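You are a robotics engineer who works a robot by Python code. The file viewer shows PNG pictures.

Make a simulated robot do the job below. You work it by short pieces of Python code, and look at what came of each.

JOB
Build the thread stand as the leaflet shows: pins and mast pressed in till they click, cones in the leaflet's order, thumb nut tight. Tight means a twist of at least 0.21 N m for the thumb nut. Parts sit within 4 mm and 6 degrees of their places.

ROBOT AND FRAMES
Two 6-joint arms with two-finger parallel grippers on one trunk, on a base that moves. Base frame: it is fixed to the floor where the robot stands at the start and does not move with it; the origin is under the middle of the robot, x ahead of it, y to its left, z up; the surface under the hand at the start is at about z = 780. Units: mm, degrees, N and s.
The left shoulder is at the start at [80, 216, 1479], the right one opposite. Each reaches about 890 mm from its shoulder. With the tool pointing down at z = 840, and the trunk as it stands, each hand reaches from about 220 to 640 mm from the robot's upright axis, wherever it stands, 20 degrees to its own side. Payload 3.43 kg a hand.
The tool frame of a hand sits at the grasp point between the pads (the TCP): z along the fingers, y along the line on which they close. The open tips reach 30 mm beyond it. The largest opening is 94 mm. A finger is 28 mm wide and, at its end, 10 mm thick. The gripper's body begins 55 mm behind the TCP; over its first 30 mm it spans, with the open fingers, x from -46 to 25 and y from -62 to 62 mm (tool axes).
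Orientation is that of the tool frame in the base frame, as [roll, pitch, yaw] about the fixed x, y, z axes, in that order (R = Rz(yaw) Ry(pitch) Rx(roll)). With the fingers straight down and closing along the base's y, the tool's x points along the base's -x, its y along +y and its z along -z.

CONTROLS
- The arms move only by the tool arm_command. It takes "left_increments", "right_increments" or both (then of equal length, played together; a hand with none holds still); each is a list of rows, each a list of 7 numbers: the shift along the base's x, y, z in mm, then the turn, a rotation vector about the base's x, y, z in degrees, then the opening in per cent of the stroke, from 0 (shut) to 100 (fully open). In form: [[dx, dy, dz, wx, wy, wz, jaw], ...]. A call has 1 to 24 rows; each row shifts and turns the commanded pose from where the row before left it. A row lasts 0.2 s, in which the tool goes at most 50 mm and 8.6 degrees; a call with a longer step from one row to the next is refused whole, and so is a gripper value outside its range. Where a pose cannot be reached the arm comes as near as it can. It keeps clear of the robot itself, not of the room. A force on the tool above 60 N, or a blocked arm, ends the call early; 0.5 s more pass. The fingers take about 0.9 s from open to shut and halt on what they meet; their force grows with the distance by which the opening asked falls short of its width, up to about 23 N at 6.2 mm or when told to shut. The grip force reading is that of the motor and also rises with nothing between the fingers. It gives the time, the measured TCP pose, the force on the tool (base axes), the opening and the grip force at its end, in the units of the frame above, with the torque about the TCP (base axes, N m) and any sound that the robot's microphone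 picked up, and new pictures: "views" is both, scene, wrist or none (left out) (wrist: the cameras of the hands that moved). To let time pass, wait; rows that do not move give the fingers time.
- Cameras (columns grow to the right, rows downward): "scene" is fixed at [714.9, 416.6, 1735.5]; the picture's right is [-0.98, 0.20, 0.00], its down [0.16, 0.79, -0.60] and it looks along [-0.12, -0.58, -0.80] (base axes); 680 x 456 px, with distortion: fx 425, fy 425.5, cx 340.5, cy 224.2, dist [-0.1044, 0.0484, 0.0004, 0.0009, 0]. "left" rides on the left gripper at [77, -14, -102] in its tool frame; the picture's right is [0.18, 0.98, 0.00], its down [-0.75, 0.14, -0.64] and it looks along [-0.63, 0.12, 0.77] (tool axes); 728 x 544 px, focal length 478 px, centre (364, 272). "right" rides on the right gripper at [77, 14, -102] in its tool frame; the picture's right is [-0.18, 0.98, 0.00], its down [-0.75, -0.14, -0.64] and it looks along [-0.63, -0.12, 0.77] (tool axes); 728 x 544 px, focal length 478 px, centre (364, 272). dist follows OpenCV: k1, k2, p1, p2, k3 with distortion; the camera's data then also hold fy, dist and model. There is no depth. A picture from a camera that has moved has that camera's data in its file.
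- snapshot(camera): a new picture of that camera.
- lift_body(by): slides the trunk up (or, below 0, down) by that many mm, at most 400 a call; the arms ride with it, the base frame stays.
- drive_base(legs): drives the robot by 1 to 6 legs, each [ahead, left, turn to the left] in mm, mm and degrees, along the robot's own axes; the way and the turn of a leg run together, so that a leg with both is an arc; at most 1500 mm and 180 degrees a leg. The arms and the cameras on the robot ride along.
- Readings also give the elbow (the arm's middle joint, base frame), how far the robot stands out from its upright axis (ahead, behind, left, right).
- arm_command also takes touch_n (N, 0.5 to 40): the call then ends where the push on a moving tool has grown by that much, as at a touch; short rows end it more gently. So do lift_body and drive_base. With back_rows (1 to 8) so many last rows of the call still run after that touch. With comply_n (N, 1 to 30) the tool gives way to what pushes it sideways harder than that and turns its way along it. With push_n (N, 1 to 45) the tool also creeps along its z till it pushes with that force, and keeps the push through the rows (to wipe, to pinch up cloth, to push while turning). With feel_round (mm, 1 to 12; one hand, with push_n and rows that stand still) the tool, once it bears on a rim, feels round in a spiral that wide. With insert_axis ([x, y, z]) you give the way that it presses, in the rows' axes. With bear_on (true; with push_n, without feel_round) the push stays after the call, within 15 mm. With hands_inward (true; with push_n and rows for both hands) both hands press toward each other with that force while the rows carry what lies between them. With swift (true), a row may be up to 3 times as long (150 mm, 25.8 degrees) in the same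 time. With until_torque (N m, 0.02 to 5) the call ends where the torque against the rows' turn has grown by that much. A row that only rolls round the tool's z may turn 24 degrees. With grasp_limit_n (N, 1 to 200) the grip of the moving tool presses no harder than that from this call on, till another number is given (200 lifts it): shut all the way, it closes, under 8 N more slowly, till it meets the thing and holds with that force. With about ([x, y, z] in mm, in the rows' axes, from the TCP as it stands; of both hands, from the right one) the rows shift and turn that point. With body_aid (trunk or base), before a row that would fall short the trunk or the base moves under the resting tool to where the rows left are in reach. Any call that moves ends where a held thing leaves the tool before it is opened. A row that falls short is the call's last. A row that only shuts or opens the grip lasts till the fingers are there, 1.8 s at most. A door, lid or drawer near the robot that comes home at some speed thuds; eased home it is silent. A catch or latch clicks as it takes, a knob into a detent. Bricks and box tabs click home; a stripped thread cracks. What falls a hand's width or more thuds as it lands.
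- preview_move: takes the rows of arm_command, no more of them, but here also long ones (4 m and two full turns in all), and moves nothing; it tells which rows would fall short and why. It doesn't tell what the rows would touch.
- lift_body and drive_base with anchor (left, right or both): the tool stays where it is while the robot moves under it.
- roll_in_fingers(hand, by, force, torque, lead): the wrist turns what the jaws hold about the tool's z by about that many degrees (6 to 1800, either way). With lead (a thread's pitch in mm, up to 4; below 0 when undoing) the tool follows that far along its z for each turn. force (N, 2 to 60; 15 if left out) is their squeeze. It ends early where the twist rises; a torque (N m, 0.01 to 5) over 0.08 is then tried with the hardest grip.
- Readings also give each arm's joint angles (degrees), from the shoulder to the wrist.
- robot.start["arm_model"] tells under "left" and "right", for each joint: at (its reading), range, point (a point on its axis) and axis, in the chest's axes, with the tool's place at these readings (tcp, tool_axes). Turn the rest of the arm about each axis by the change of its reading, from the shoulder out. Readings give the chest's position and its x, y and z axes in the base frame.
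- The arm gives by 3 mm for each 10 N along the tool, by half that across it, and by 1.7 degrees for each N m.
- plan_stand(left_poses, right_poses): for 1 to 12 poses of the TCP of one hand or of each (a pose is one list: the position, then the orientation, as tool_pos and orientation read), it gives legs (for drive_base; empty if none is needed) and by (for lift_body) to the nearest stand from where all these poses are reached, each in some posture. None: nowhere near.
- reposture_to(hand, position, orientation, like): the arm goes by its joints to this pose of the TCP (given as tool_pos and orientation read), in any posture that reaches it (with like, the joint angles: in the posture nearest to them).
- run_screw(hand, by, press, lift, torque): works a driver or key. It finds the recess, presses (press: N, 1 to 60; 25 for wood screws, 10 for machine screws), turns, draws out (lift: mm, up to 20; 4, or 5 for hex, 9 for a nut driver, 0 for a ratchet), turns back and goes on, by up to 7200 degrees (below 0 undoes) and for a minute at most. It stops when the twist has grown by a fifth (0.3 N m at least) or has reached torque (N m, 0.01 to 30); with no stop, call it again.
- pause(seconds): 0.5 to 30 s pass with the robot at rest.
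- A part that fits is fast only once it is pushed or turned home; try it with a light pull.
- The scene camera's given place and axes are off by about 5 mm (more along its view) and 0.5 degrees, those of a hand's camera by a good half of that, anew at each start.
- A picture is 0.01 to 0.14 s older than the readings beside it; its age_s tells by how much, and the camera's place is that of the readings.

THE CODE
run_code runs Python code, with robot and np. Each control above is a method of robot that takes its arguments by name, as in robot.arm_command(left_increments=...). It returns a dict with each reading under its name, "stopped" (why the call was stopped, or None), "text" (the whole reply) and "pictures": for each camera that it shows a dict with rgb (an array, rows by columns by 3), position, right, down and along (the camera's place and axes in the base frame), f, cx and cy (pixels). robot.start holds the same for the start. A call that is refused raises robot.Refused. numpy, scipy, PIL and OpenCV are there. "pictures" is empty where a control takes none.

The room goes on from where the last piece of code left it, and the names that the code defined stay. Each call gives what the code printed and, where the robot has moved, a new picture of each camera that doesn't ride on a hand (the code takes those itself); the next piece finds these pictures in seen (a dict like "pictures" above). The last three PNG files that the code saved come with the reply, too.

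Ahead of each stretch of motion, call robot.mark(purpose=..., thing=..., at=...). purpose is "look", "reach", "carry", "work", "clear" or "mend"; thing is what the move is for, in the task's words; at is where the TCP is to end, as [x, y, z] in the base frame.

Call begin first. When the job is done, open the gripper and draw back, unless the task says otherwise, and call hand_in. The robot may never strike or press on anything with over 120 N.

Request:
begin()

```text
The code runs in /workdir/runs/start0.
clock: 0.0
left_tool_pos: [531.4, -14.7, 1014.2]
left_orientation: [180.0, 0.0, -179.9]
left_contact_force: [-0.5, -0.8, -0.7]
left_torque: [0.02, 0.0, 0.03]
left_gripper_width: 93.9
left_finger_force: 0.2
left_joint angles: [-27.0, 25.8, 0.0, 80.0, 0.0, -105.8, 27.0]
left_elbow: [253.8, 132.8, 1168.9]
right_tool_pos: [352.5, -518.6, 1012.8]
right_orientation: [-180.0, 0.0, -180.0]
right_contact_force: [0.8, -0.8, 0.1]
right_torque: [0.02, 0.02, -0.02]
right_gripper_width: 94.2
right_finger_force: 0.0
right_joint angles: [48.1, 10.3, 0.0, 102.8, 0.0, -113.1, -48.1]
right_elbow: [147.7, -292.7, 1129.5]
trunk travel left (down, up): [-810.0, 30.0]
robot x, y, heading: [0.6, 2.7, 0.2]
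stands out: [583.0, 332.0, 309.0, 581.0]
chest position: [0.1, 1.0, 1478.8]
chest axes: [[1.0, 0.0, -0.0002], [0.0, 1.0, 0.0001], [0.0002, -0.0001, 1.0]]
at 0 s; pictures: scene
```

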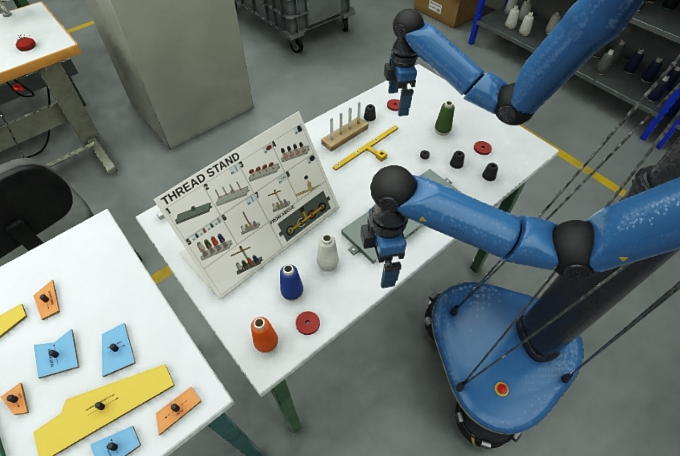

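```python
from PIL import Image
import cv2, json
print(robot.start.keys())
print(robot.start['arm_model'])
P={}
for c in ['scene','left','right']:
    r=robot.snapshot(camera=c)
    p=r['pictures'][c]; P[c]=p
    print(c,{k:v for k,v in p.items() if k!='rgb'})
    im=Image.fromarray(p['rgb'])
    if c=='scene': im=im.resize((2040,1368),Image.LANCZOS)
    im.save(f'{c}.png')
```

```text
dict_keys(['stopped', 'text', 'clock', 'left_tool_pos', 'left_orientation', 'left_contact_force', 'left_torque', 'left_gripper_width', 'left_finger_force', 'left_joint angles', 'left_elbow', 'right_tool_pos', 'right_orientation', 'right_contact_force', 'right_torque', 'right_gripper_width', 'right_finger_force', 'right_joint angles', 'right_elbow', 'trunk travel left (down, up)', 'robot x, y, heading', 'stands out', 'chest position', 'chest axes', 'pictures', 'arm_model'])
{'left': {'at': [-26.98, 25.76, 0.0, 80.0, 0.0, -105.77, 26.98], 'range': [[-107.0, 107.0], [-66.0, 124.0], [0.0, 0.0], [2.0, 147.0], [-164.0, 164.0], [-115.0, 115.0], [-172.0, 172.0]], 'point': [[79.7, 215.8, 102.1], [79.7, 215.8, 0.2], [121.8, 194.3, -97.7], [249.9, 129.2, -310.1], [346.0, 80.2, -318.1], [531.2, -14.0, -259.3], [531.2, -14.0, -329.3]], 'axis': [[-0.0002, 0.0001, 1.0], [-0.4537, -0.8912, 0.0], [0.0, 0.0, 0.0], [-0.4537, -0.8912, 0.0], [-0.8576, 0.4366, -0.272], [-0.4537, -0.8912, 0.0], [-0.0002, 0.0001, 1.0]], 'slides': [False, False, False, False, False, False, False], 'tcp': [531.2, -14.1, -464.3], 'tool_axes': [[-1.0, 0.0, -0.0002], [0.0, 1.0, -0.0001], [0.0002, -0.0001, -1.0]]}, 'right': {'at': [48.14, 10.29, 0.0, 102.78, 0.0, -113.06, -48.14], 'range': [[-107.0, 107.0], [-66.0, 124.0], [0.0, 0.0], [2.0, 147.0], [-164.0, 164.0], [-115.0, 115.0], [-172.0, 172.0]], 'point': [[79.7, -215.5, 102.1], [79.7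, -215.5, 0.3], [92.7, -229.9, -106.7], [147.2, -290.8, -349.7], [219.3, -371.3, -343.9], [351.9, -519.2, -259.3], [351.9, -519.2, -329.3]], 'axis': [[0.0002, -0.0001, -1.0], [-0.7448, -0.6673, -0.0001], [0.0, 0.0, 0.0], [-0.7448, -0.6673, -0.0001], [0.6138, -0.6852, 0.392], [-0.7448, -0.6673, 0.0], [0.0002, -0.0002, -1.0]], 'slides': [False, False, False, False, False, False, False], 'tcp': [351.9, -519.3, -464.3], 'tool_axes': [[-1.0, 0.0001, -0.0002], [0.0001, 1.0, -0.0002], [0.0002, -0.0002, -1.0]]}}
scene {'position': array([ 714.9,  416.6, 1735.5]), 'right': array([-0.98  ,  0.1991,  0.    ]), 'down': array([ 0.1599,  0.7868, -0.5961]), 'along': array([-0.1187, -0.5842, -0.8029]), 'f': 425.0, 'cx': 340.5, 'cy': 224.2, 'fy': 425.5, 'dist': array([-0.1044,  0.0484,  0.0004,  0.0009,  0.    ]), 'model': 'radial', 'age_s': 0.068}
left {'position': array([ 454.8,  -30.1, 1116.5]), 'right': array([-1.850e-01,  9.827e-01, -3.000e-04]), 'down': array([0.7531, 0.1419, 0.6425]), 'along': array([ 0.6314,  0.1186, -0.7663]), 'f': 477.6, 'cx': 364.0, 'cy': 272.0, 'age_s': 0.089}
right {'position': array([ 274.4, -506.3, 1113.8]), 'right': array([ 1.838e-01,  9.830e-01, -8.000e-04]), 'down': array([ 0.7539, -0.1405,  0.6418]), 'along': array([ 0.6308, -0.1185, -0.7669]), 'f': 477.6, 'cx': 364.0, 'cy': 272.0, 'age_s': 0.092}
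at 0 s; pictures: left.png, right.png
```

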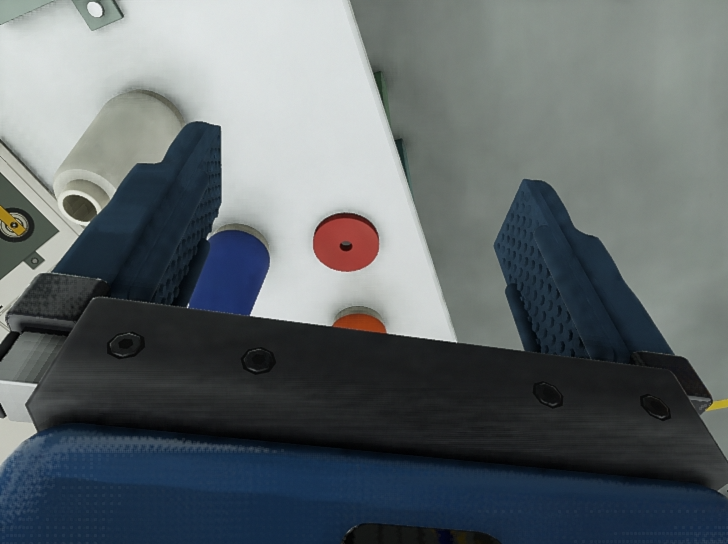

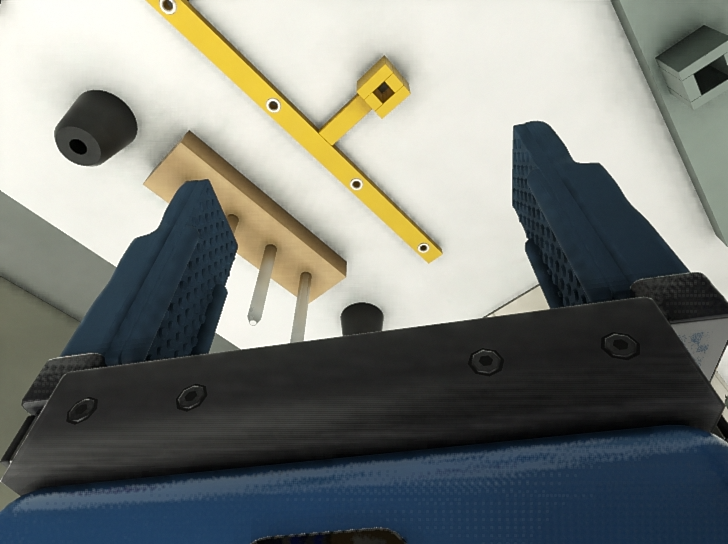

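View /workdir/runs/start0/scene.png

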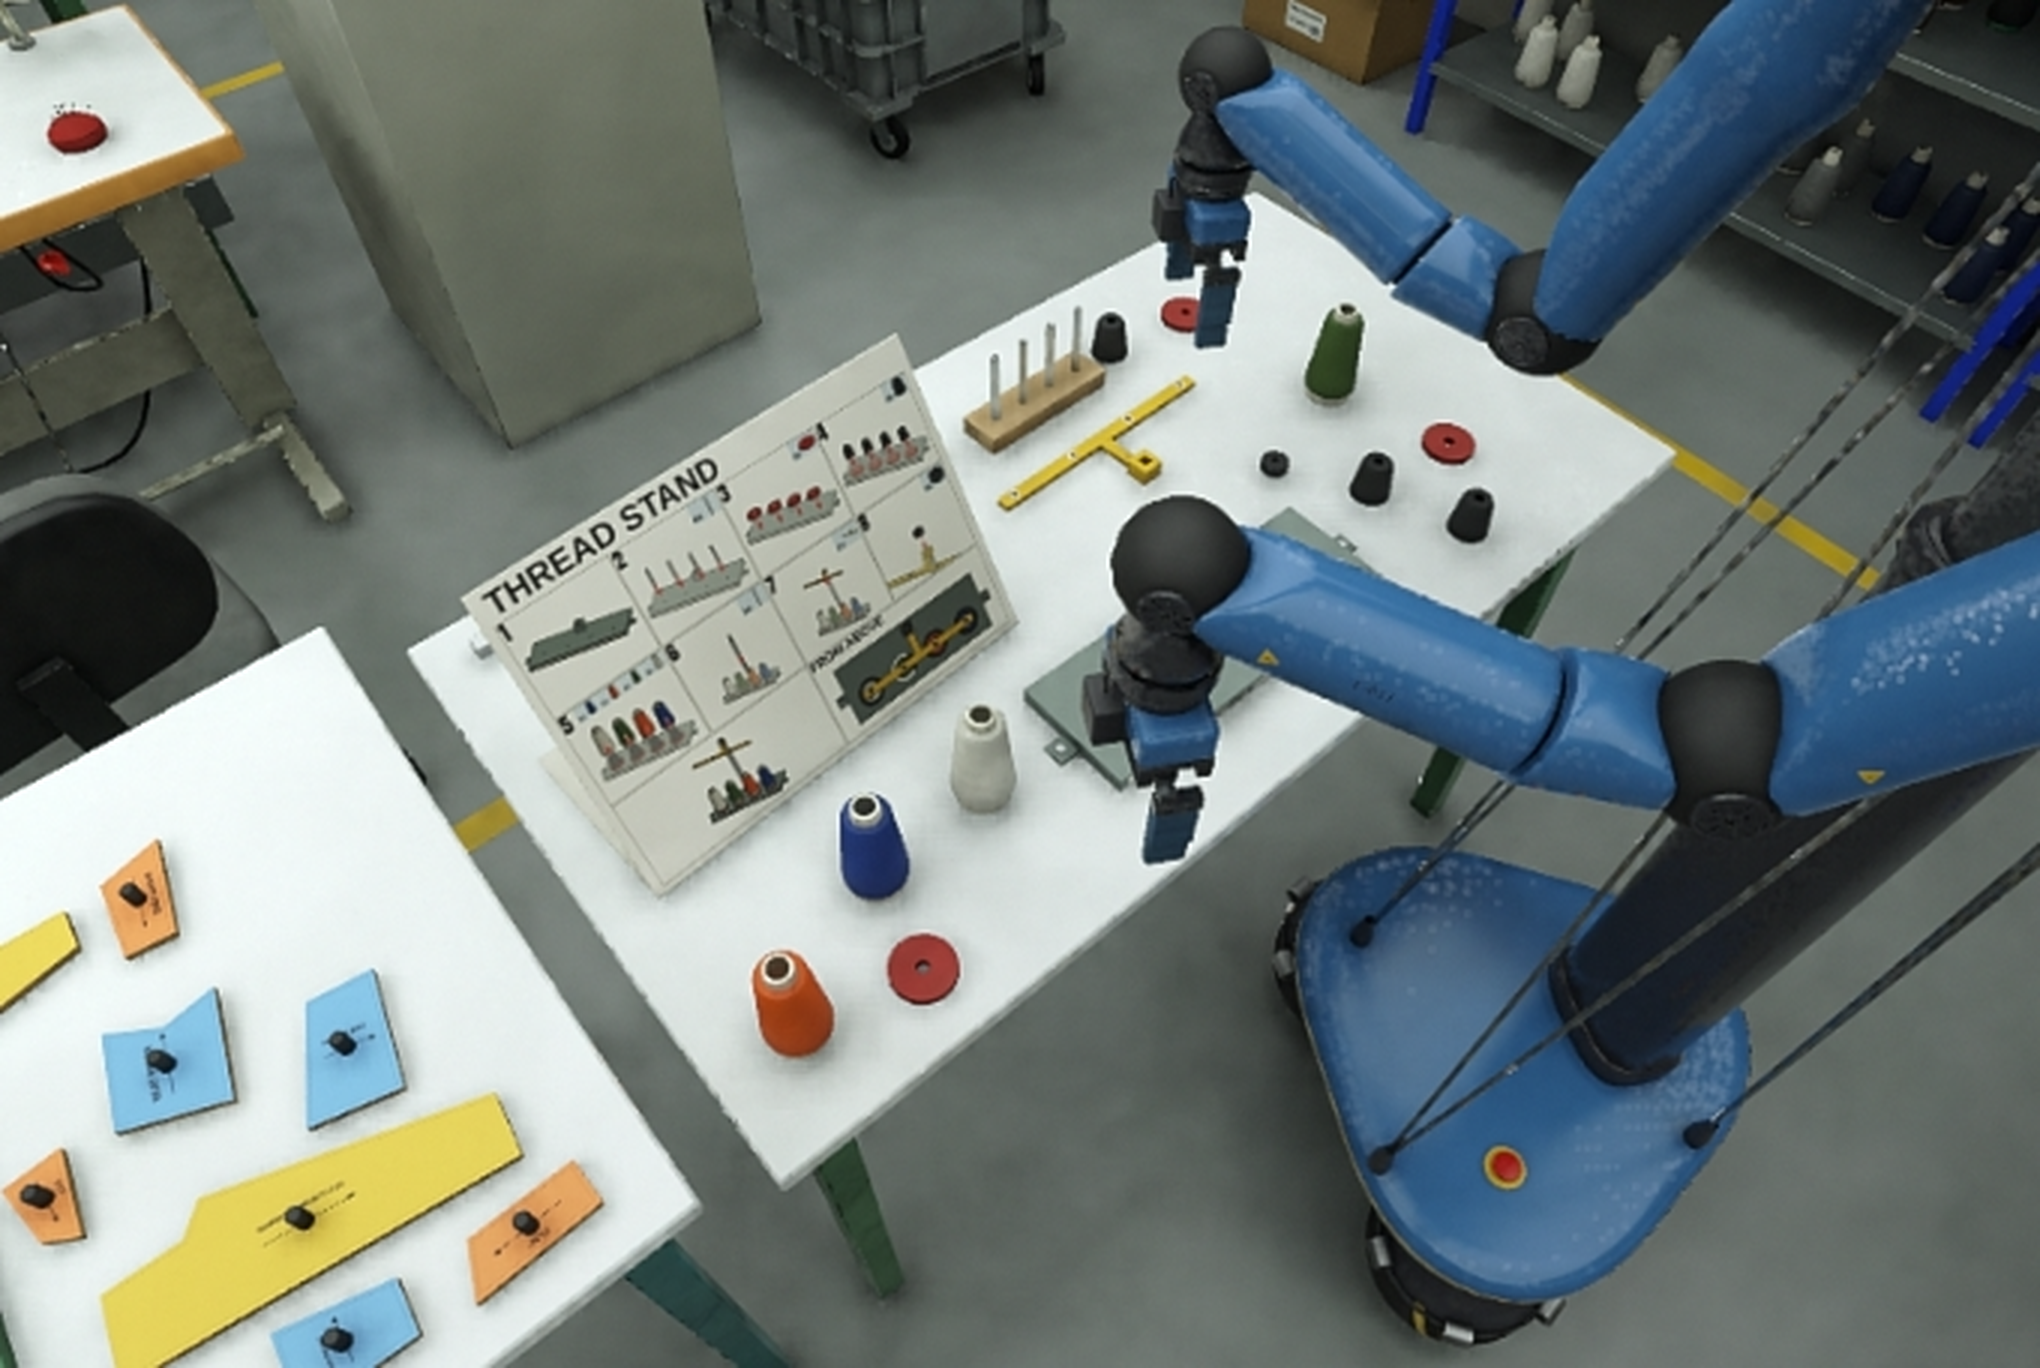

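```python
from scipy.spatial.transform import Rotation as Rot
def snap(c,n=1):
    ims=[]
    for i in range(n):
        p=robot.snapshot(camera=c)['pictures'][c]; ims.append(p['rgb'].astype(float))
    p=dict(p); p['rgb']=np.clip(np.mean(ims,0),0,255).astype(np.uint8)
    return p
def camR(p): return np.array([p['right'],p['down'],p['along']],float)
def K(p): return np.array([[p['f'],0,p['cx']],[0,p.get('fy',p['f']),p['cy']],[0,0,1.]])
def ray(p,uv):
    uv=np.array(uv,float).reshape(-1,1,2)
    n=cv2.undistortPoints(uv,K(p),np.array(p.get('dist',np.zeros(5)),float)).reshape(-1,2)
    d=np.c_[n,np.ones(len(n))]@camR(p)
    return d/np.linalg.norm(d,axis=1)[:,None]
def bp(p,uv,z):
    d=ray(p,uv); o=np.array(p['position'],float)
    r=o+d*((z-o[2])/d[:,2])[:,None]
    return r[0] if len(r)==1 else r
def proj(p,X):
    X=np.array(X,float).reshape(-1,3)
    c=(X-p['position'])@camR(p).T
    x=c[:,0]/c[:,2]; y=c[:,1]/c[:,2]
    k1,k2,p1,p2,k3=p.get('dist',np.zeros(5))
    r2=x*x+y*y; s=1+k1*r2+k2*r2**2+k3*r2**3
    xd=x*s+2*p1*x*y+p2*(r2+2*x*x); yd=y*s+p1*(r2+2*y*y)+2*p2*x*y
    r=np.c_[xd*p['f']+p['cx'],yd*p.get('fy',p['f'])+p['cy']]
    return r[0] if len(r)==1 else r
def tri(obs):
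    A=np.zeros((3,3));b=np.zeros(3);L=[]
    for p,uv in obs:
        d=ray(p,uv)[0];M=np.eye(3)-np.outer(d,d);A+=M;b+=M@p['position'];L.append((M,np.array(p['position'])))
    X=np.linalg.solve(A,b)
    return X,[round(float(np.linalg.norm(M@(X-o))),2) for M,o in L]
def crop(p,box,s,name,grid=0):
    im=Image.fromarray(p['rgb']).crop(box); im=im.resize((im.width*s,im.height*s),Image.BICUBIC)
    if grid:
        from PIL import ImageDraw
        d=ImageDraw.Draw(im)
        for u in range((box[0]//grid+1)*grid,box[2],grid):
            x=(u-box[0]+.5)*s; d.line([(x,0),(x,8)],fill=(255,0,255)); d.text((x+2,8),str(u),fill=(255,0,255))
        for v in range((box[1]//grid+1)*grid,box[3],grid):
            y=(v-box[1]+.5)*s; d.line([(0,y),(8,y)],fill=(255,0,255)); d.text((10,y-5),str(v),fill=(255,0,255))
    im.save(name)
S0=snap('scene',12); L0=snap('left',4); R0=snap('right',4)
src=np.float32([[463,600],[895,333],[1018,622],[662,895]])/3-1/3
W,H=1700,1200
M=cv2.getPerspectiveTransform(src,np.float32([[0,0],[W,0],[W,H],[0,H]]))
Image.fromarray(cv2.warpPerspective(S0['rgb'],M,(W,H),flags=cv2.INTER_LANCZOS4)).save('leaf.png')
def top(p,z,x0,x1,y0,y1,s,name,g=100):
    xs=np.arange(x1,x0,-1/s); ys=np.arange(y1,y0,-1/s)
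    X,Y=np.meshgrid(xs,ys,indexing='ij')
    uv=proj(p,np.c_[X.ravel(),Y.ravel(),np.full(X.size,z)]).reshape(*X.shape,2).astype(np.float32)
    im=cv2.remap(p['rgb'],uv[...,0],uv[...,1],cv2.INTER_CUBIC)
    for x in range(int(np.ceil(x0/g))*g,int(x1),g):
        r=int((x1-x)*s); cv2.line(im,(0,r),(im.shape[1],r),(255,0,255),1); cv2.putText(im,f'x{x}',(2,r-2),0,.45,(255,0,255),1)
    for y in range(int(np.ceil(y0/g))*g,int(y1),g):
        c=int((y1-y)*s); cv2.line(im,(c,0),(c,im.shape[0]),(255,0,255),1); cv2.putText(im,f'y{y}',(c+2,12),0,.45,(255,0,255),1)
    Image.fromarray(im).save(name)
top(S0,780,-250,1100,-1100,400,1,'top.png')
```

```text
at 0 s; pictures: leaf.png, top.png
```

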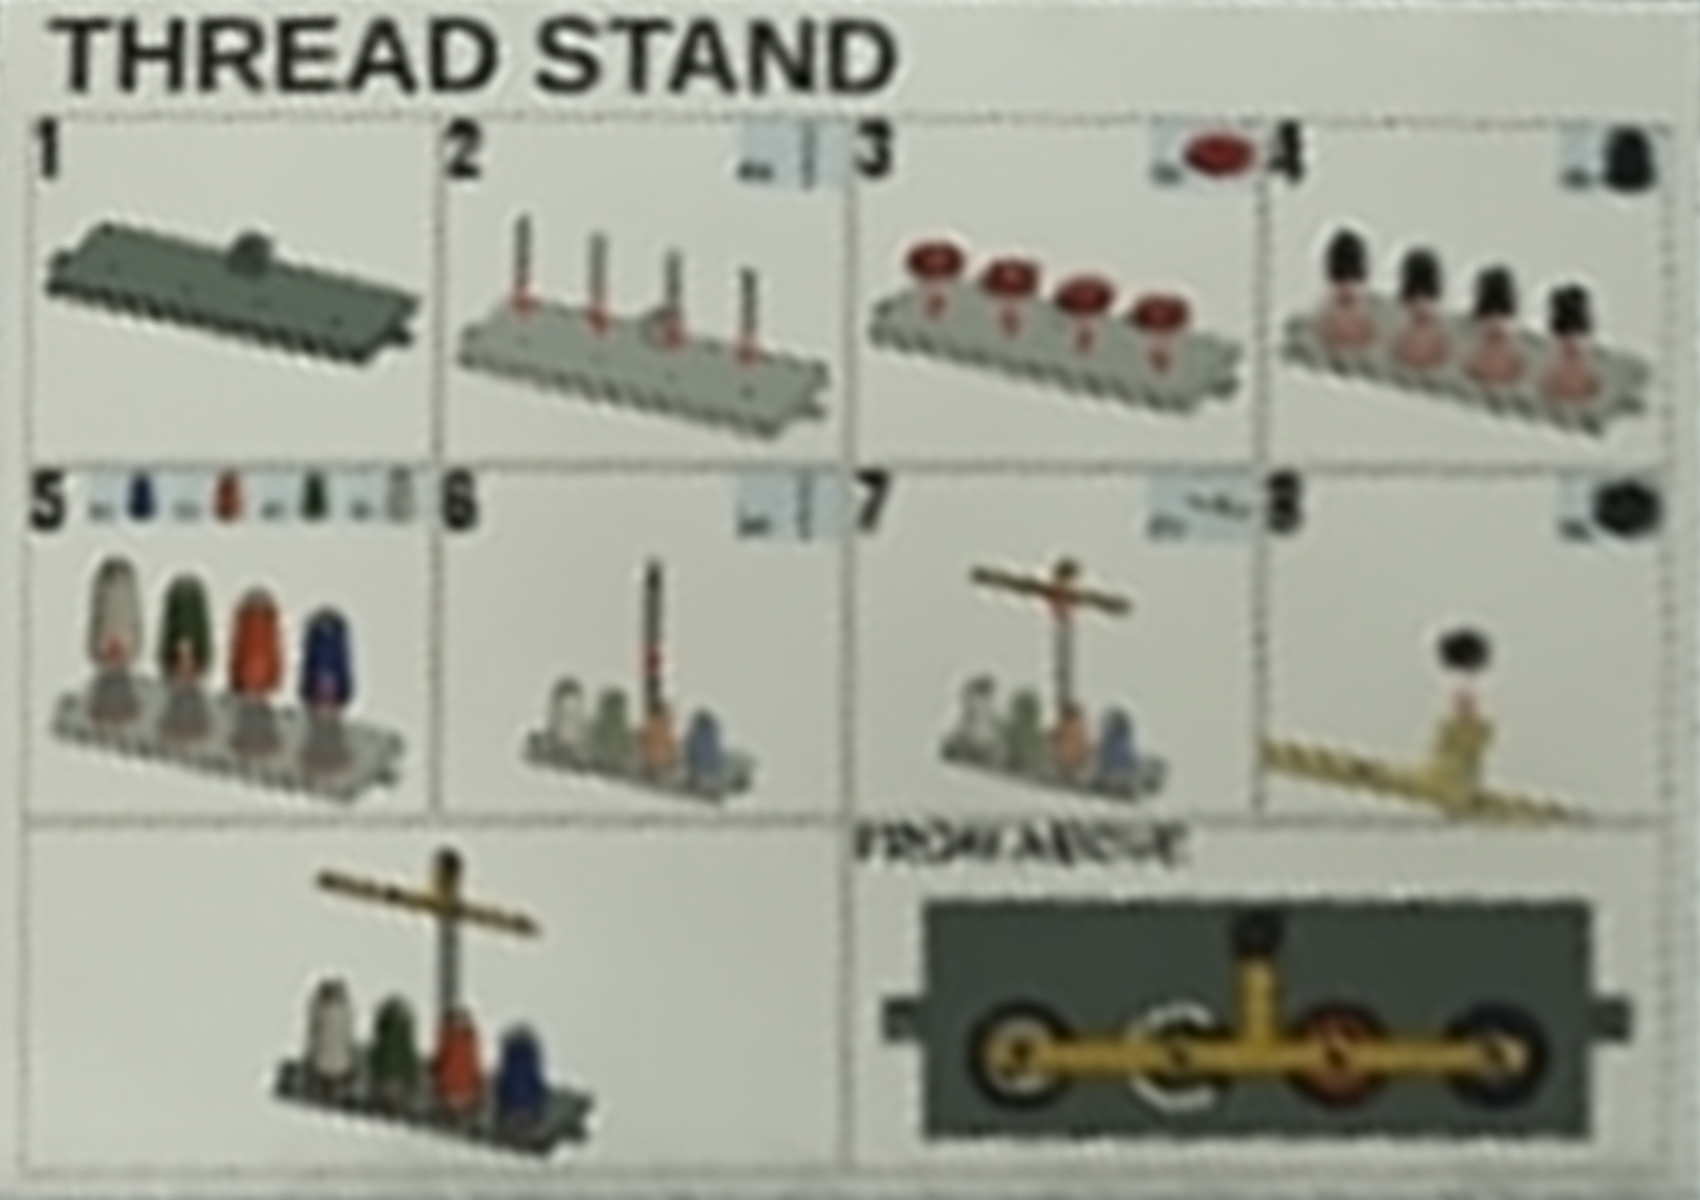

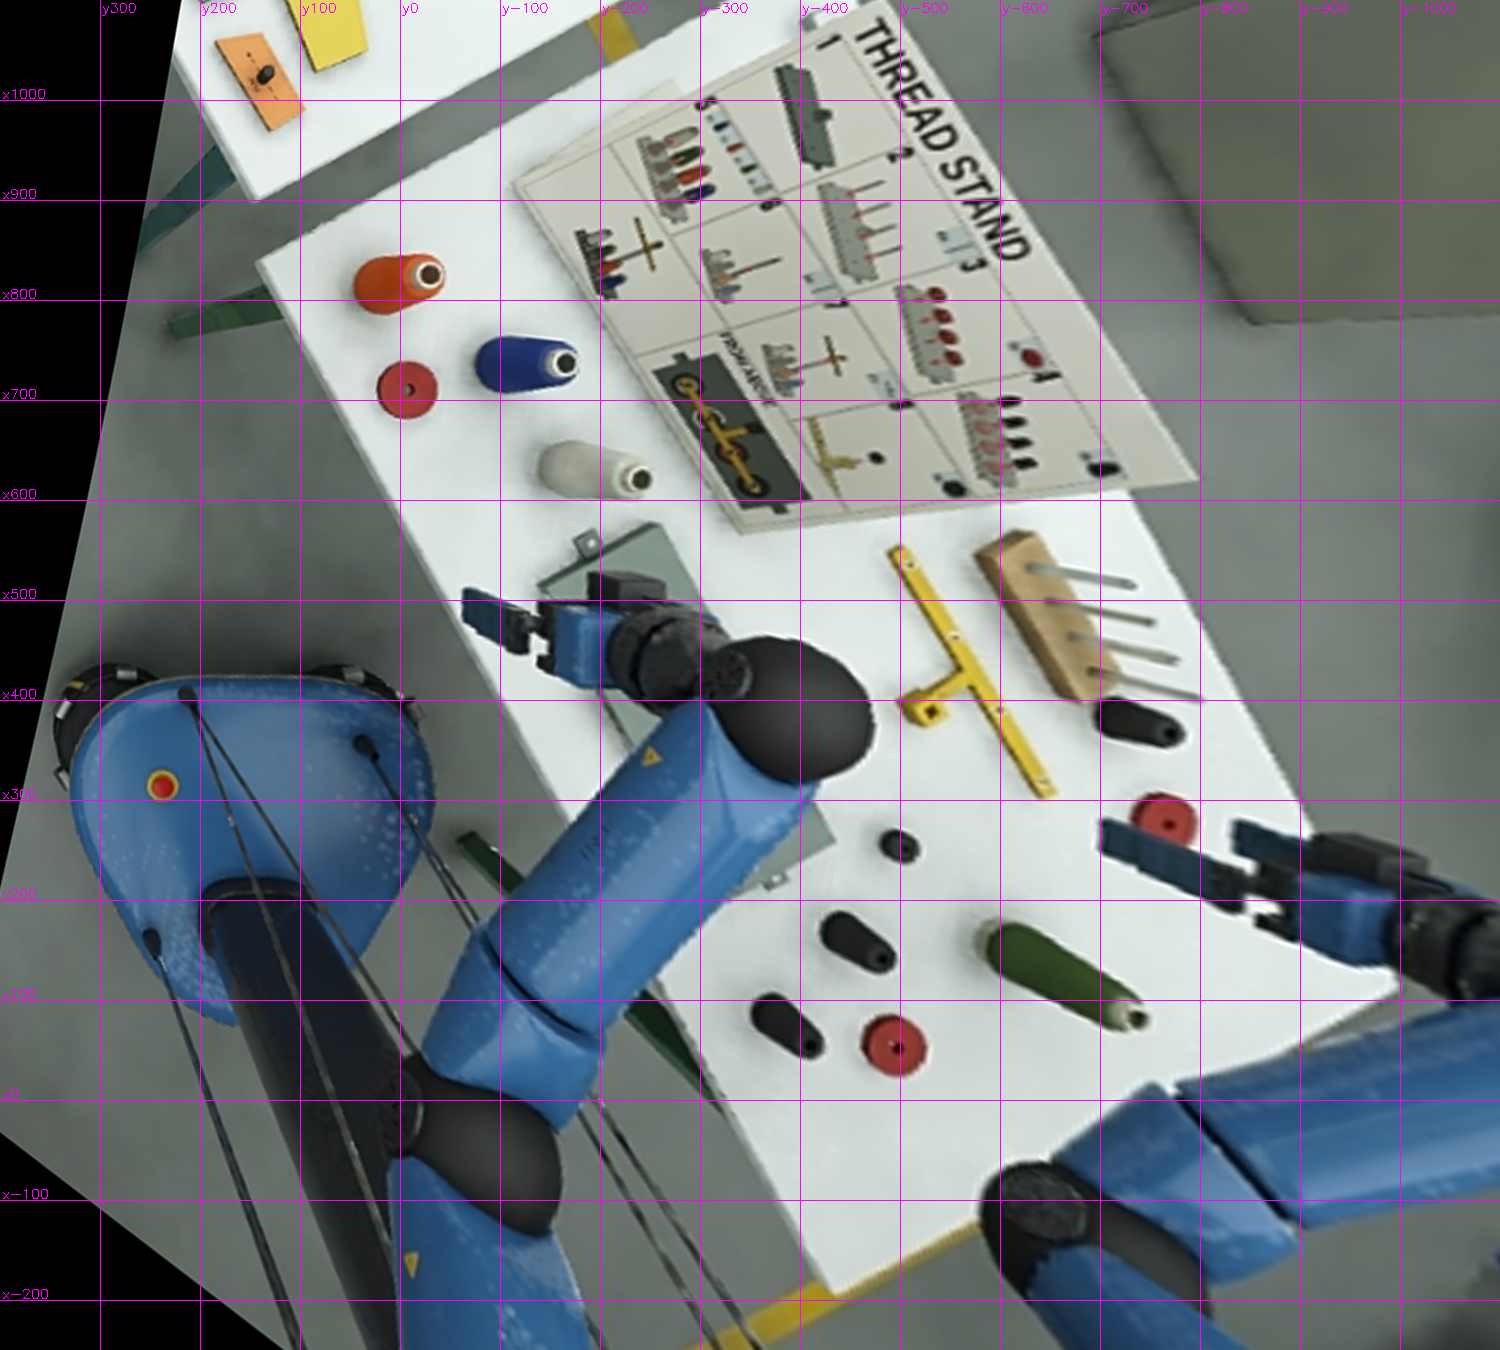

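```python
crop(S0,(125,170,225,300),9,'a.png',10)
crop(S0,(300,80,520,200),7,'b.png',10)
crop(L0,(0,0,364,330),3,'c.png',20)
print('holder2',bp(R0,(362,322),790), bp(R0,(103,120),780))
print('socket',bp(R0,(712,80),810))
print('thing',bp(S0,(160,216),790))
for n,uv in dict(a=(136,217),b=(260.5,396),c=(558,151),d=(420,64)).items(): print(n,bp(S0,uv,780))
print(tri([(S0,(307.5,322.5)),(L0,(346,244))]))
print(tri([(S0,(326.5,238)),(L0,(79,207))]))
print(tri([(S0,(381.7,153.3)),(R0,(383,90))]))
print(tri([(S0,(370,106)),(R0,(78,146))]))
print(tri([(S0,(353.3,249.5)),(L0,(95,9))]))
```

```text
holder2 [ 602.48042527 -569.84943817  790.        ] [ 374.26684078 -716.39554773  780.        ]
socket [ 411.16255793 -312.48324855  810.        ]
thing [1076.36870054 -403.13821614  790.        ]
a [1150.87049364 -422.60912198  780.        ]
b [838.36461356 144.50323279 780.        ]
c [-192.02399871 -431.05223482  780.        ]
d [ 105.45416744 -993.73084159  780.        ]
(array([707.45245609,  -2.67817806, 779.48999775]), [4.47, 4.47])
(array([ 630.59870043, -165.94214608,  883.59364104]), [2.56, 2.56])
(array([ 389.2389218 , -516.36193644,  790.79916132]), [3.2, 3.2])
(array([ 378.73295868, -722.51452487,  816.21411108]), [2.9, 2.9])
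(array([ 554.79584953, -190.86631089,  772.06431701]), [2.88, 2.88])
at 0 s; pictures: a.png, b.png, c.png
```

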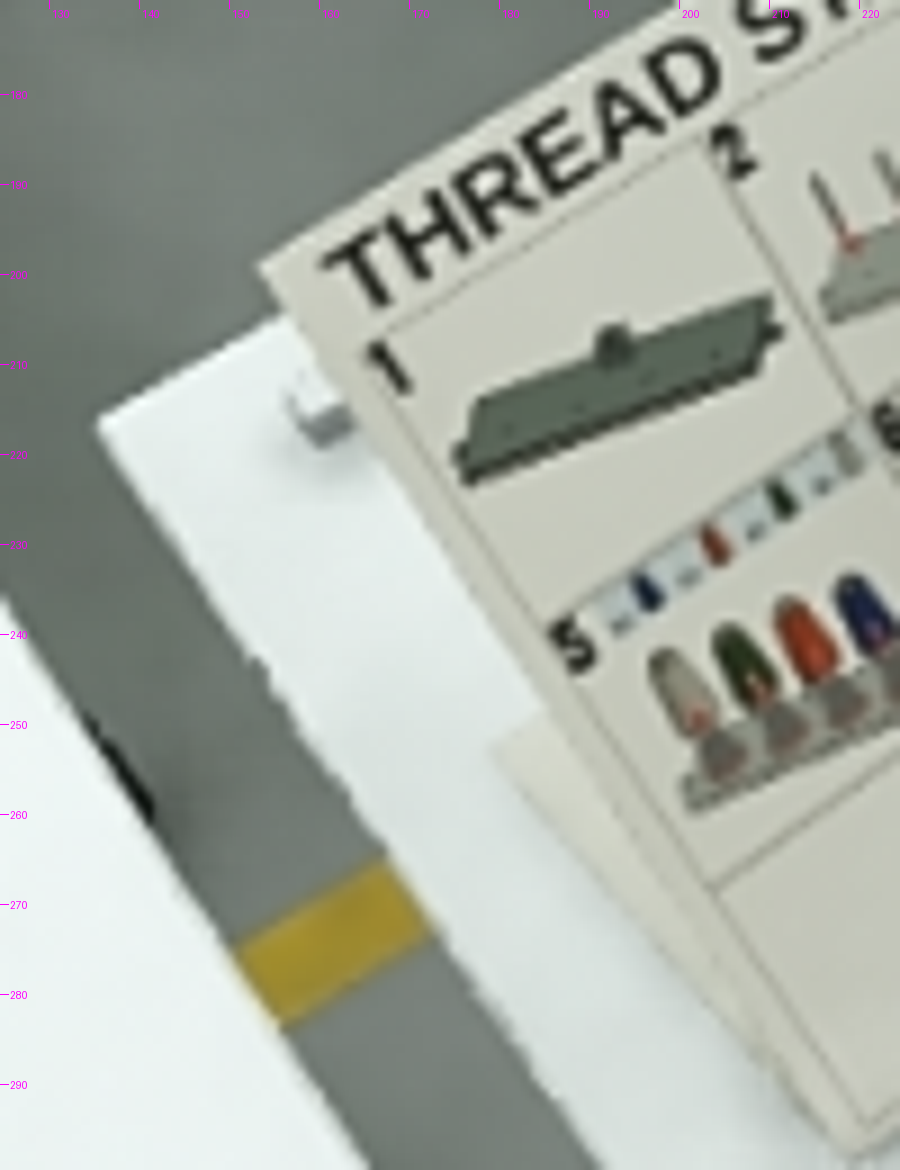

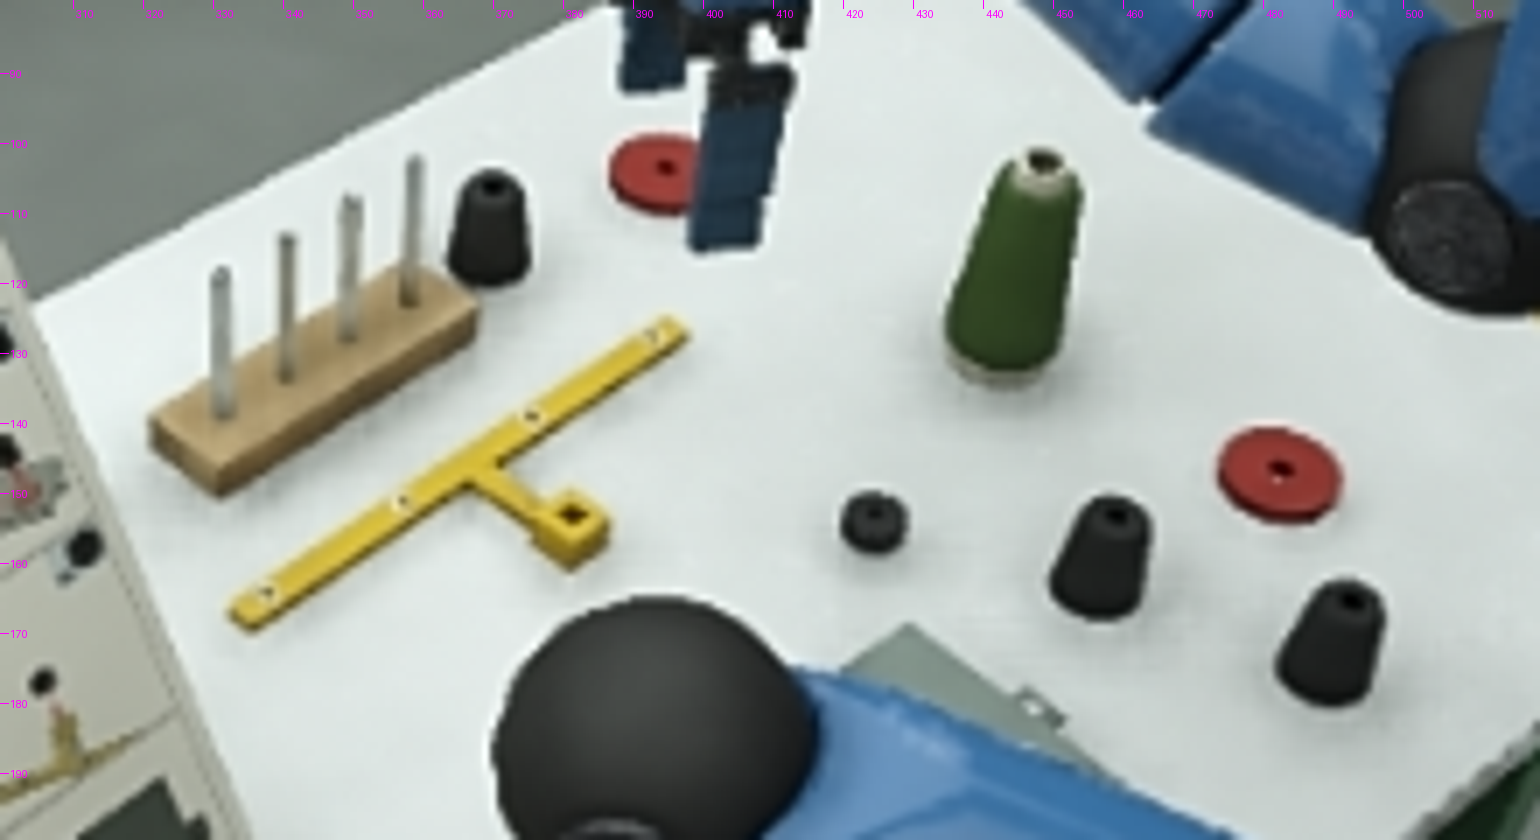

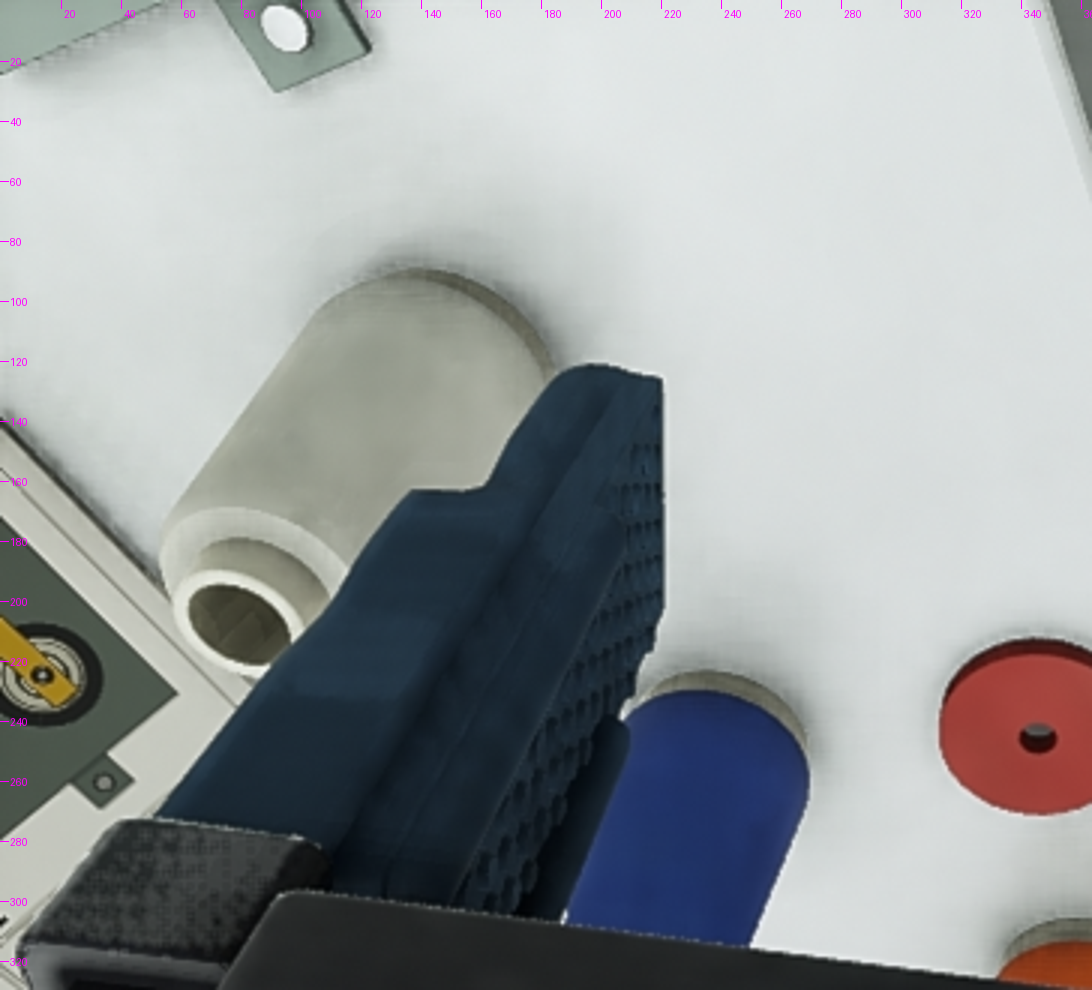

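```python
np.set_printoptions(precision=1,suppress=True)
for z in (150,200,250,300,350): print(z,bp(S0,(460.5,386),z),bp(S0,(454,310),z),bp(S0,(566,378),z),bp(S0,(501.5,389),z))
for uv in [(171,149),(253,108),(128,107),(296,432),(473,270)]: print('floor',uv,bp(S0,uv,0))
ang=np.radians(29.1); eu=np.array([np.cos(ang),np.sin(ang),0]); ev=np.array([np.sin(ang),-np.cos(ang),0]); ez=np.array([0,0,1.])
def uvz(X): X=np.array(X,float); return np.stack([X@eu,X@ev,X@ez],-1)
def xyz(u,v,z): return u*eu+v*ev+z*ez
for n,uv in dict(a=(136,217),b=(260.5,396),c=(558,151),d=(420,64),e=(232,403),f=(107.5,209),lfL=(220.5,298),lfR=(339,207),prop=(179,253),mast=(160,218)).items(): print(n,uvz(bp(S0,uv,778)))
for z in (950,1000,1025,1050): print(z,uvz(bp(S0,(153.5,199),z)),uvz(bp(S0,(298,110.5),z)))
crop(S0,(420,130,680,456),4,'a.png',20)
```

```text
150 [195.2  77.4 150. ] [ 113.6 -218.3  150. ] [-208.2  138.4  150. ] [ 49.9 121.2 150. ]
200 [211.6  88.1 200. ] [ 132.6 -198.3  200. ] [-179.1  147.2  200. ] [ 70.8 130.5 200. ]
250 [228.   98.8 250. ] [ 151.5 -178.2  250. ] [-150.   155.9  250. ] [ 91.8 139.8 250. ]
300 [244.4 109.5 300. ] [ 170.5 -158.2  300. ] [-120.9  164.7  300. ] [112.8 149.1 300. ]
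350 [260.8 120.2 350. ] [ 189.5 -138.2  350. ] [-91.8 173.5 350. ] [133.8 158.4 350. ]
floor (171, 149) [ 1342.1 -1597.8     0. ]
floor (253, 108) [  827.7 -1877.3     0. ]
floor (128, 107) [ 1652.5 -2080.      0. ]
floor (296, 432) [819.9  82.3   0. ]
floor (473, 270) [-105.  -455.4    0. ]
a [800. 931. 778.]
b [802.8 282.1 778. ]
c [-379.9  283.9  778. ]
d [-393.7  921.5  778. ]
e [859.5 309.6 778. ]
f [ 854.4 1017.3  778. ]
lfL [743.7 544.7 778. ]
lfR [327.8 573.4 778. ]
prop [760.7 734.9 778. ]
mast [746.7 880.3 778. ]
950 [747.1 784.7 950. ] [274.4 818.8 950. ]
1000 [ 752.2  733.7 1000. ] [ 309.6  765.7 1000. ]
1025 [ 754.8  708.2 1025. ] [ 327.2  739.1 1025. ]
1050 [ 757.3  682.7 1050. ] [ 344.8  712.5 1050. ]
at 0 s; pictures: a.png
```

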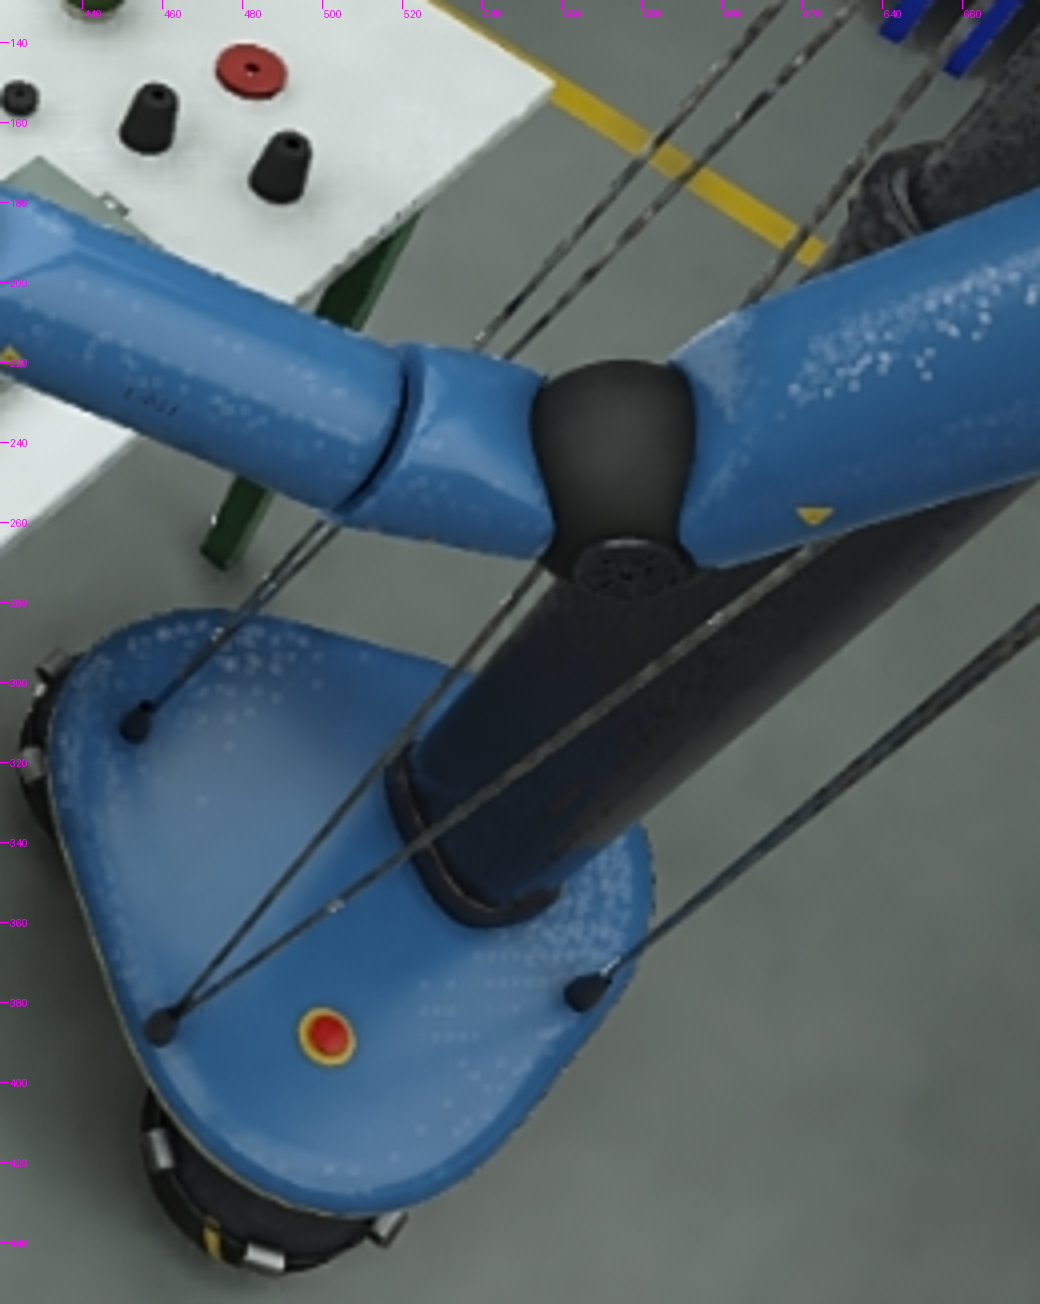

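```python
from scipy.optimize import least_squares
AM=robot.start['arm_model']
def fk(h,q,full=False):
    m=AM[h]; R=np.eye(3); t=np.zeros(3); pts=[]
    for i in range(7):
        a=np.array(m['axis'][i]); p=np.array(m['point'][i]); pts.append(R@p+t)
        if np.linalg.norm(a)<.5: continue
        Ri=Rot.from_rotvec(a/np.linalg.norm(a)*np.radians(q[i]-m['at'][i])).as_matrix()
        t=R@(p-Ri@p)+t; R=R@Ri
    o=(R@np.array(m['tcp'])+t, R@np.array(m['tool_axes']).T)
    return o+(pts,) if full else o
IDX=[0,1,3,4,5,6]
def ik(h,X,Rm,chest,q0=None):
    # chest=(x,y,z,heading)
    Rc=Rot.from_euler('z',chest[3],degrees=True).as_matrix()
    Xc=Rc.T@(np.array(X)-np.array(chest[:3])); Rt=Rc.T@Rm
    rg=np.array(AM[h]['range'])[IDX]
    def f(x):
        q=np.zeros(7); q[IDX]=x; p,R=fk(h,q)
        return np.r_[p-Xc,200*Rot.from_matrix(R@Rt.T).as_rotvec()]
    best=None
    sh=np.array(AM[h]['point'][1]); az=np.degrees(np.arctan2(Xc[1]-sh[1],Xc[0]-sh[0]))*(1 if h=='left' else -1)
    starts=[np.array(q0)[IDX]] if q0 is not None else [np.array([az,20,85,0,-100,j]) for j in (0,100,-100)]
    for s in starts:
        r=least_squares(f,np.clip(s,rg[:,0]+1,rg[:,1]-1),bounds=(rg[:,0],rg[:,1]),max_nfev=40)
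        if best is None or r.cost<best.cost: best=r
        if r.cost<.05: break
    q=np.zeros(7); q[IDX]=best.x
    pts=fk(h,q,True)[2]
    return q,float(np.sqrt(2*best.cost)),Rc@pts[3]+np.array(chest[:3])
def Rdown(look,tilt=0):
    # look: heading (base frame, deg) toward which the hand camera looks (= -tool x); tilt>0 : fingers point forward along 'look'
    return (Rot.from_euler('z',look,degrees=True)*Rot.from_euler('y',-tilt,degrees=True)).as_matrix()@np.diag([-1.,1,-1])
TN=-60.9 # table normal heading
def chest_at(u,v,z,hd): p=xyz(u,v,z); return (p[0],p[1],z,hd)
for ch in [chest_at(180,70,1420,-30),chest_at(180,70,1370,-30)]:
  print(ch)
  for h,n,p,look in [('right','pin',(50,793,860),TN+90),('right','pin',(170,793,860),TN+90),('right','h1',(84,410,900),TN+60),('right','h4',(324,410,900),TN+90),('right','hold',(249,791,815),TN),('right','pad',(-130,800,808),TN),('right','hold',(-105,360,880),TN-30),('right','cone',(244,410,990),TN+45),('left','cone',(84,410,990),TN),('left','cone',(324,410,990),TN),('left','or',(720,385,870),TN+30)]:
    q,e,el=ik(h,xyz(*p),Rdown(look),ch); print(h,n,p,q,round(e,1),uvz(el))
for uv in [(472,43),(642,138),(657,148),(296,50),(345,30),(455,27)]: print('floor',uv,uvz(bp(S0,uv,0)))
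for uv in [(171,149),(253,108),(128,107),(110,173),(45,165)]: print('floor',uv,uvz(bp(S0,uv,0)))
```

```text
(np.float64(191.32247677602808), np.float64(26.37631286374573), 1420, -30)
right pin (50, 793, 860) [ 29.4  34.    0.   49.    0.  -83.  -88.5] 0.0 [  42.   482.4 1140.5]
right pin (170, 793, 860) [ 17.1  38.6   0.   40.8   0.  -79.4 -76.2] 0.0 [  96.9  496.5 1159.9]
right h1 (84, 410, 900) [ 14.3 -30.4   0.  129.9   0.  -99.5 -43.4] 0.0 [  -7.3  104.  1088.9]
right h4 (324, 410, 900) [ -29.9   -3.6    0.   109.1    0.  -105.4  -29.2] 0.0 [  48.1  255.9 1056.2]
right hold (249, 791, 815) [  9.4  49.1   0.   12.5   0.  -58.5  21.5] 17.4 [ 145.1  526.7 1211.1]
right pad (-130, 800, 808) [ 47.7  48.4   0.   12.5  -0.  -58.  -16.8] 16.2 [ -49.2  532.  1207.2]
right hold (-105, 360, 880) [ 82.7 -28.5   0.  125.3  -0.  -96.8 -21.8] 0.0 [ 146.4  162.4 1084.1]
right cone (244, 410, 990) [ -21.4  -13.6    0.   133.2    0.  -115.     7.3] 19.2 [  -3.   219.  1059.3]
left cone (84, 410, 990) [ -71.    25.9    0.    86.1    0.  -112.    40.1] 0.0 [ 282.7  174.2 1110.3]
left cone (324, 410, 990) [ -43.     7.4    0.   111.2    0.  -115.    12.1] 15.8 [ 388.6  109.5 1065.6]
left or (720, 385, 870) [ 10.4  19.6   0.   74.1  -0.  -93.7 -11.3] 0.0 [ 509.4  145.1 1091.2]
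(np.float64(191.32247677602808), np.float64(26.37631286374573), 1370, -30)
right pin (50, 793, 860) [ 29.4  32.3   0.   61.    0.  -93.3 -88.5] 0.0 [  41.8  473.8 1083.7]
right pin (170, 793, 860) [ 17.1  35.8   0.   54.9   0.  -90.7 -76.2] 0.0 [  93.9  484.2 1098.1]
right h1 (84, 410, 900) [  14.3  -29.1    0.   138.3    0.  -109.2  -43.4] 0.0 [  -5.3  110.9 1035.7]
right h4 (324, 410, 900) [ -29.9   -1.8    0.   116.3    0.  -114.5  -29.2] 0.0 [  58.3  261.6 1006.9]
right hold (249, 791, 815) [  9.4  47.    0.   25.6   0.  -72.6  21.5] 0.0 [ 142.2  519.3 1150.2]
right pad (-130, 800, 808) [ 47.7  44.8   0.   28.6  -0.  -73.4 -16.8] 0.0 [ -45.2  518.7 1139.2]
right hold (-105, 360, 880) [  82.7  -27.7    0.   133.9   -0.  -106.1  -21.8] 0.0 [ 142.9  165.1 1032.3]
right cone (244, 410, 990) [ -21.4  -15.1    0.   141.1    0.  -115.     7.3] 45.3 [ -10.5  213.2 1010.7]
left cone (84, 410, 990) [ -71.    26.9    0.    91.9    0.  -115.    40.1] 18.1 [ 279.3  178.3 1063.7]
left cone (324, 410, 990) [ -43.     6.7    0.   118.6    0.  -115.    12.1] 43.4 [ 389.6  105.  1014.6]
left or (720, 385, 870) [  10.4   19.8    0.    82.8   -0.  -102.6  -11.3] 0.0 [ 510.2  146.1 1041.8]
floor (472, 43) [-1917.4  1625.5     0. ]
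floor (642, 138) [-1896.5   239.6     0. ]
floor (657, 148) [-1881.7   134.2     0. ]
floor (296, 50) [-815.2 2415.     0. ]
floor (345, 30) [-1286.4  2397.      0. ]
floor (455, 27) [-2005.3  1867.8     0. ]
floor (171, 149) [ 395.7 2048.9    0. ]
floor (253, 108) [-189.8 2042.9    0. ]
floor (128, 107) [ 432.3 2621.1    0. ]
floor (110, 173) [ 761.1 2108.8    0. ]
floor (45, 165) [1042.8 2444.6    0. ]
at 0 s; pictures: none, as the robot has not moved
```

```python
robot.mark(purpose='reach',thing='pins',at=[236,-599,1013])
r=robot.drive_base(legs=[[180,73,-30]])
print(r['text'])
S1=snap('scene',6); L1=snap('left',3); R1=snap('right',3)
Image.fromarray(L1['rgb']).save('l.png'); Image.fromarray(R1['rgb']).save('r.png')
```

```text
clock: 2.7
left_tool_pos: [639.4, -266.0, 1012.6]
left_orientation: [-180.0, -0.1, 148.9]
left_contact_force: [-0.3, 0.3, 0.0]
left_torque: [-0.01, -0.03, -0.01]
left_gripper_width: 93.9
left_finger_force: 0.1
left_joint angles: [-27.0, 25.8, 0.0, 79.9, 0.0, -105.7, 27.0]
left_elbow: [469.3, 1.9, 1166.9]
right_tool_pos: [225.3, -606.0, 1012.8]
right_orientation: [180.0, 0.0, 149.0]
right_contact_force: [0.3, 0.5, -0.2]
right_torque: [0.01, -0.02, -0.02]
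right_gripper_width: 94.2
right_finger_force: 0.0
right_joint angles: [48.1, 10.3, 0.0, 102.8, 0.0, -113.1, -48.2]
right_elbow: [166.6, -302.6, 1127.1]
trunk travel left (down, up): [-810.0, 30.0]
robot x, y, heading: [190.5, 22.1, -30.8]
stands out: [584.0, 362.0, 343.0, 581.0]
chest position: [192.4, 20.4, 1479.2]
chest axes: [[0.8569, -0.5155, -0.0011], [0.5155, 0.8569, 0.0], [0.001, -0.0006, 1.0]]
at 3 s; pictures: scene, l.png, r.png
```

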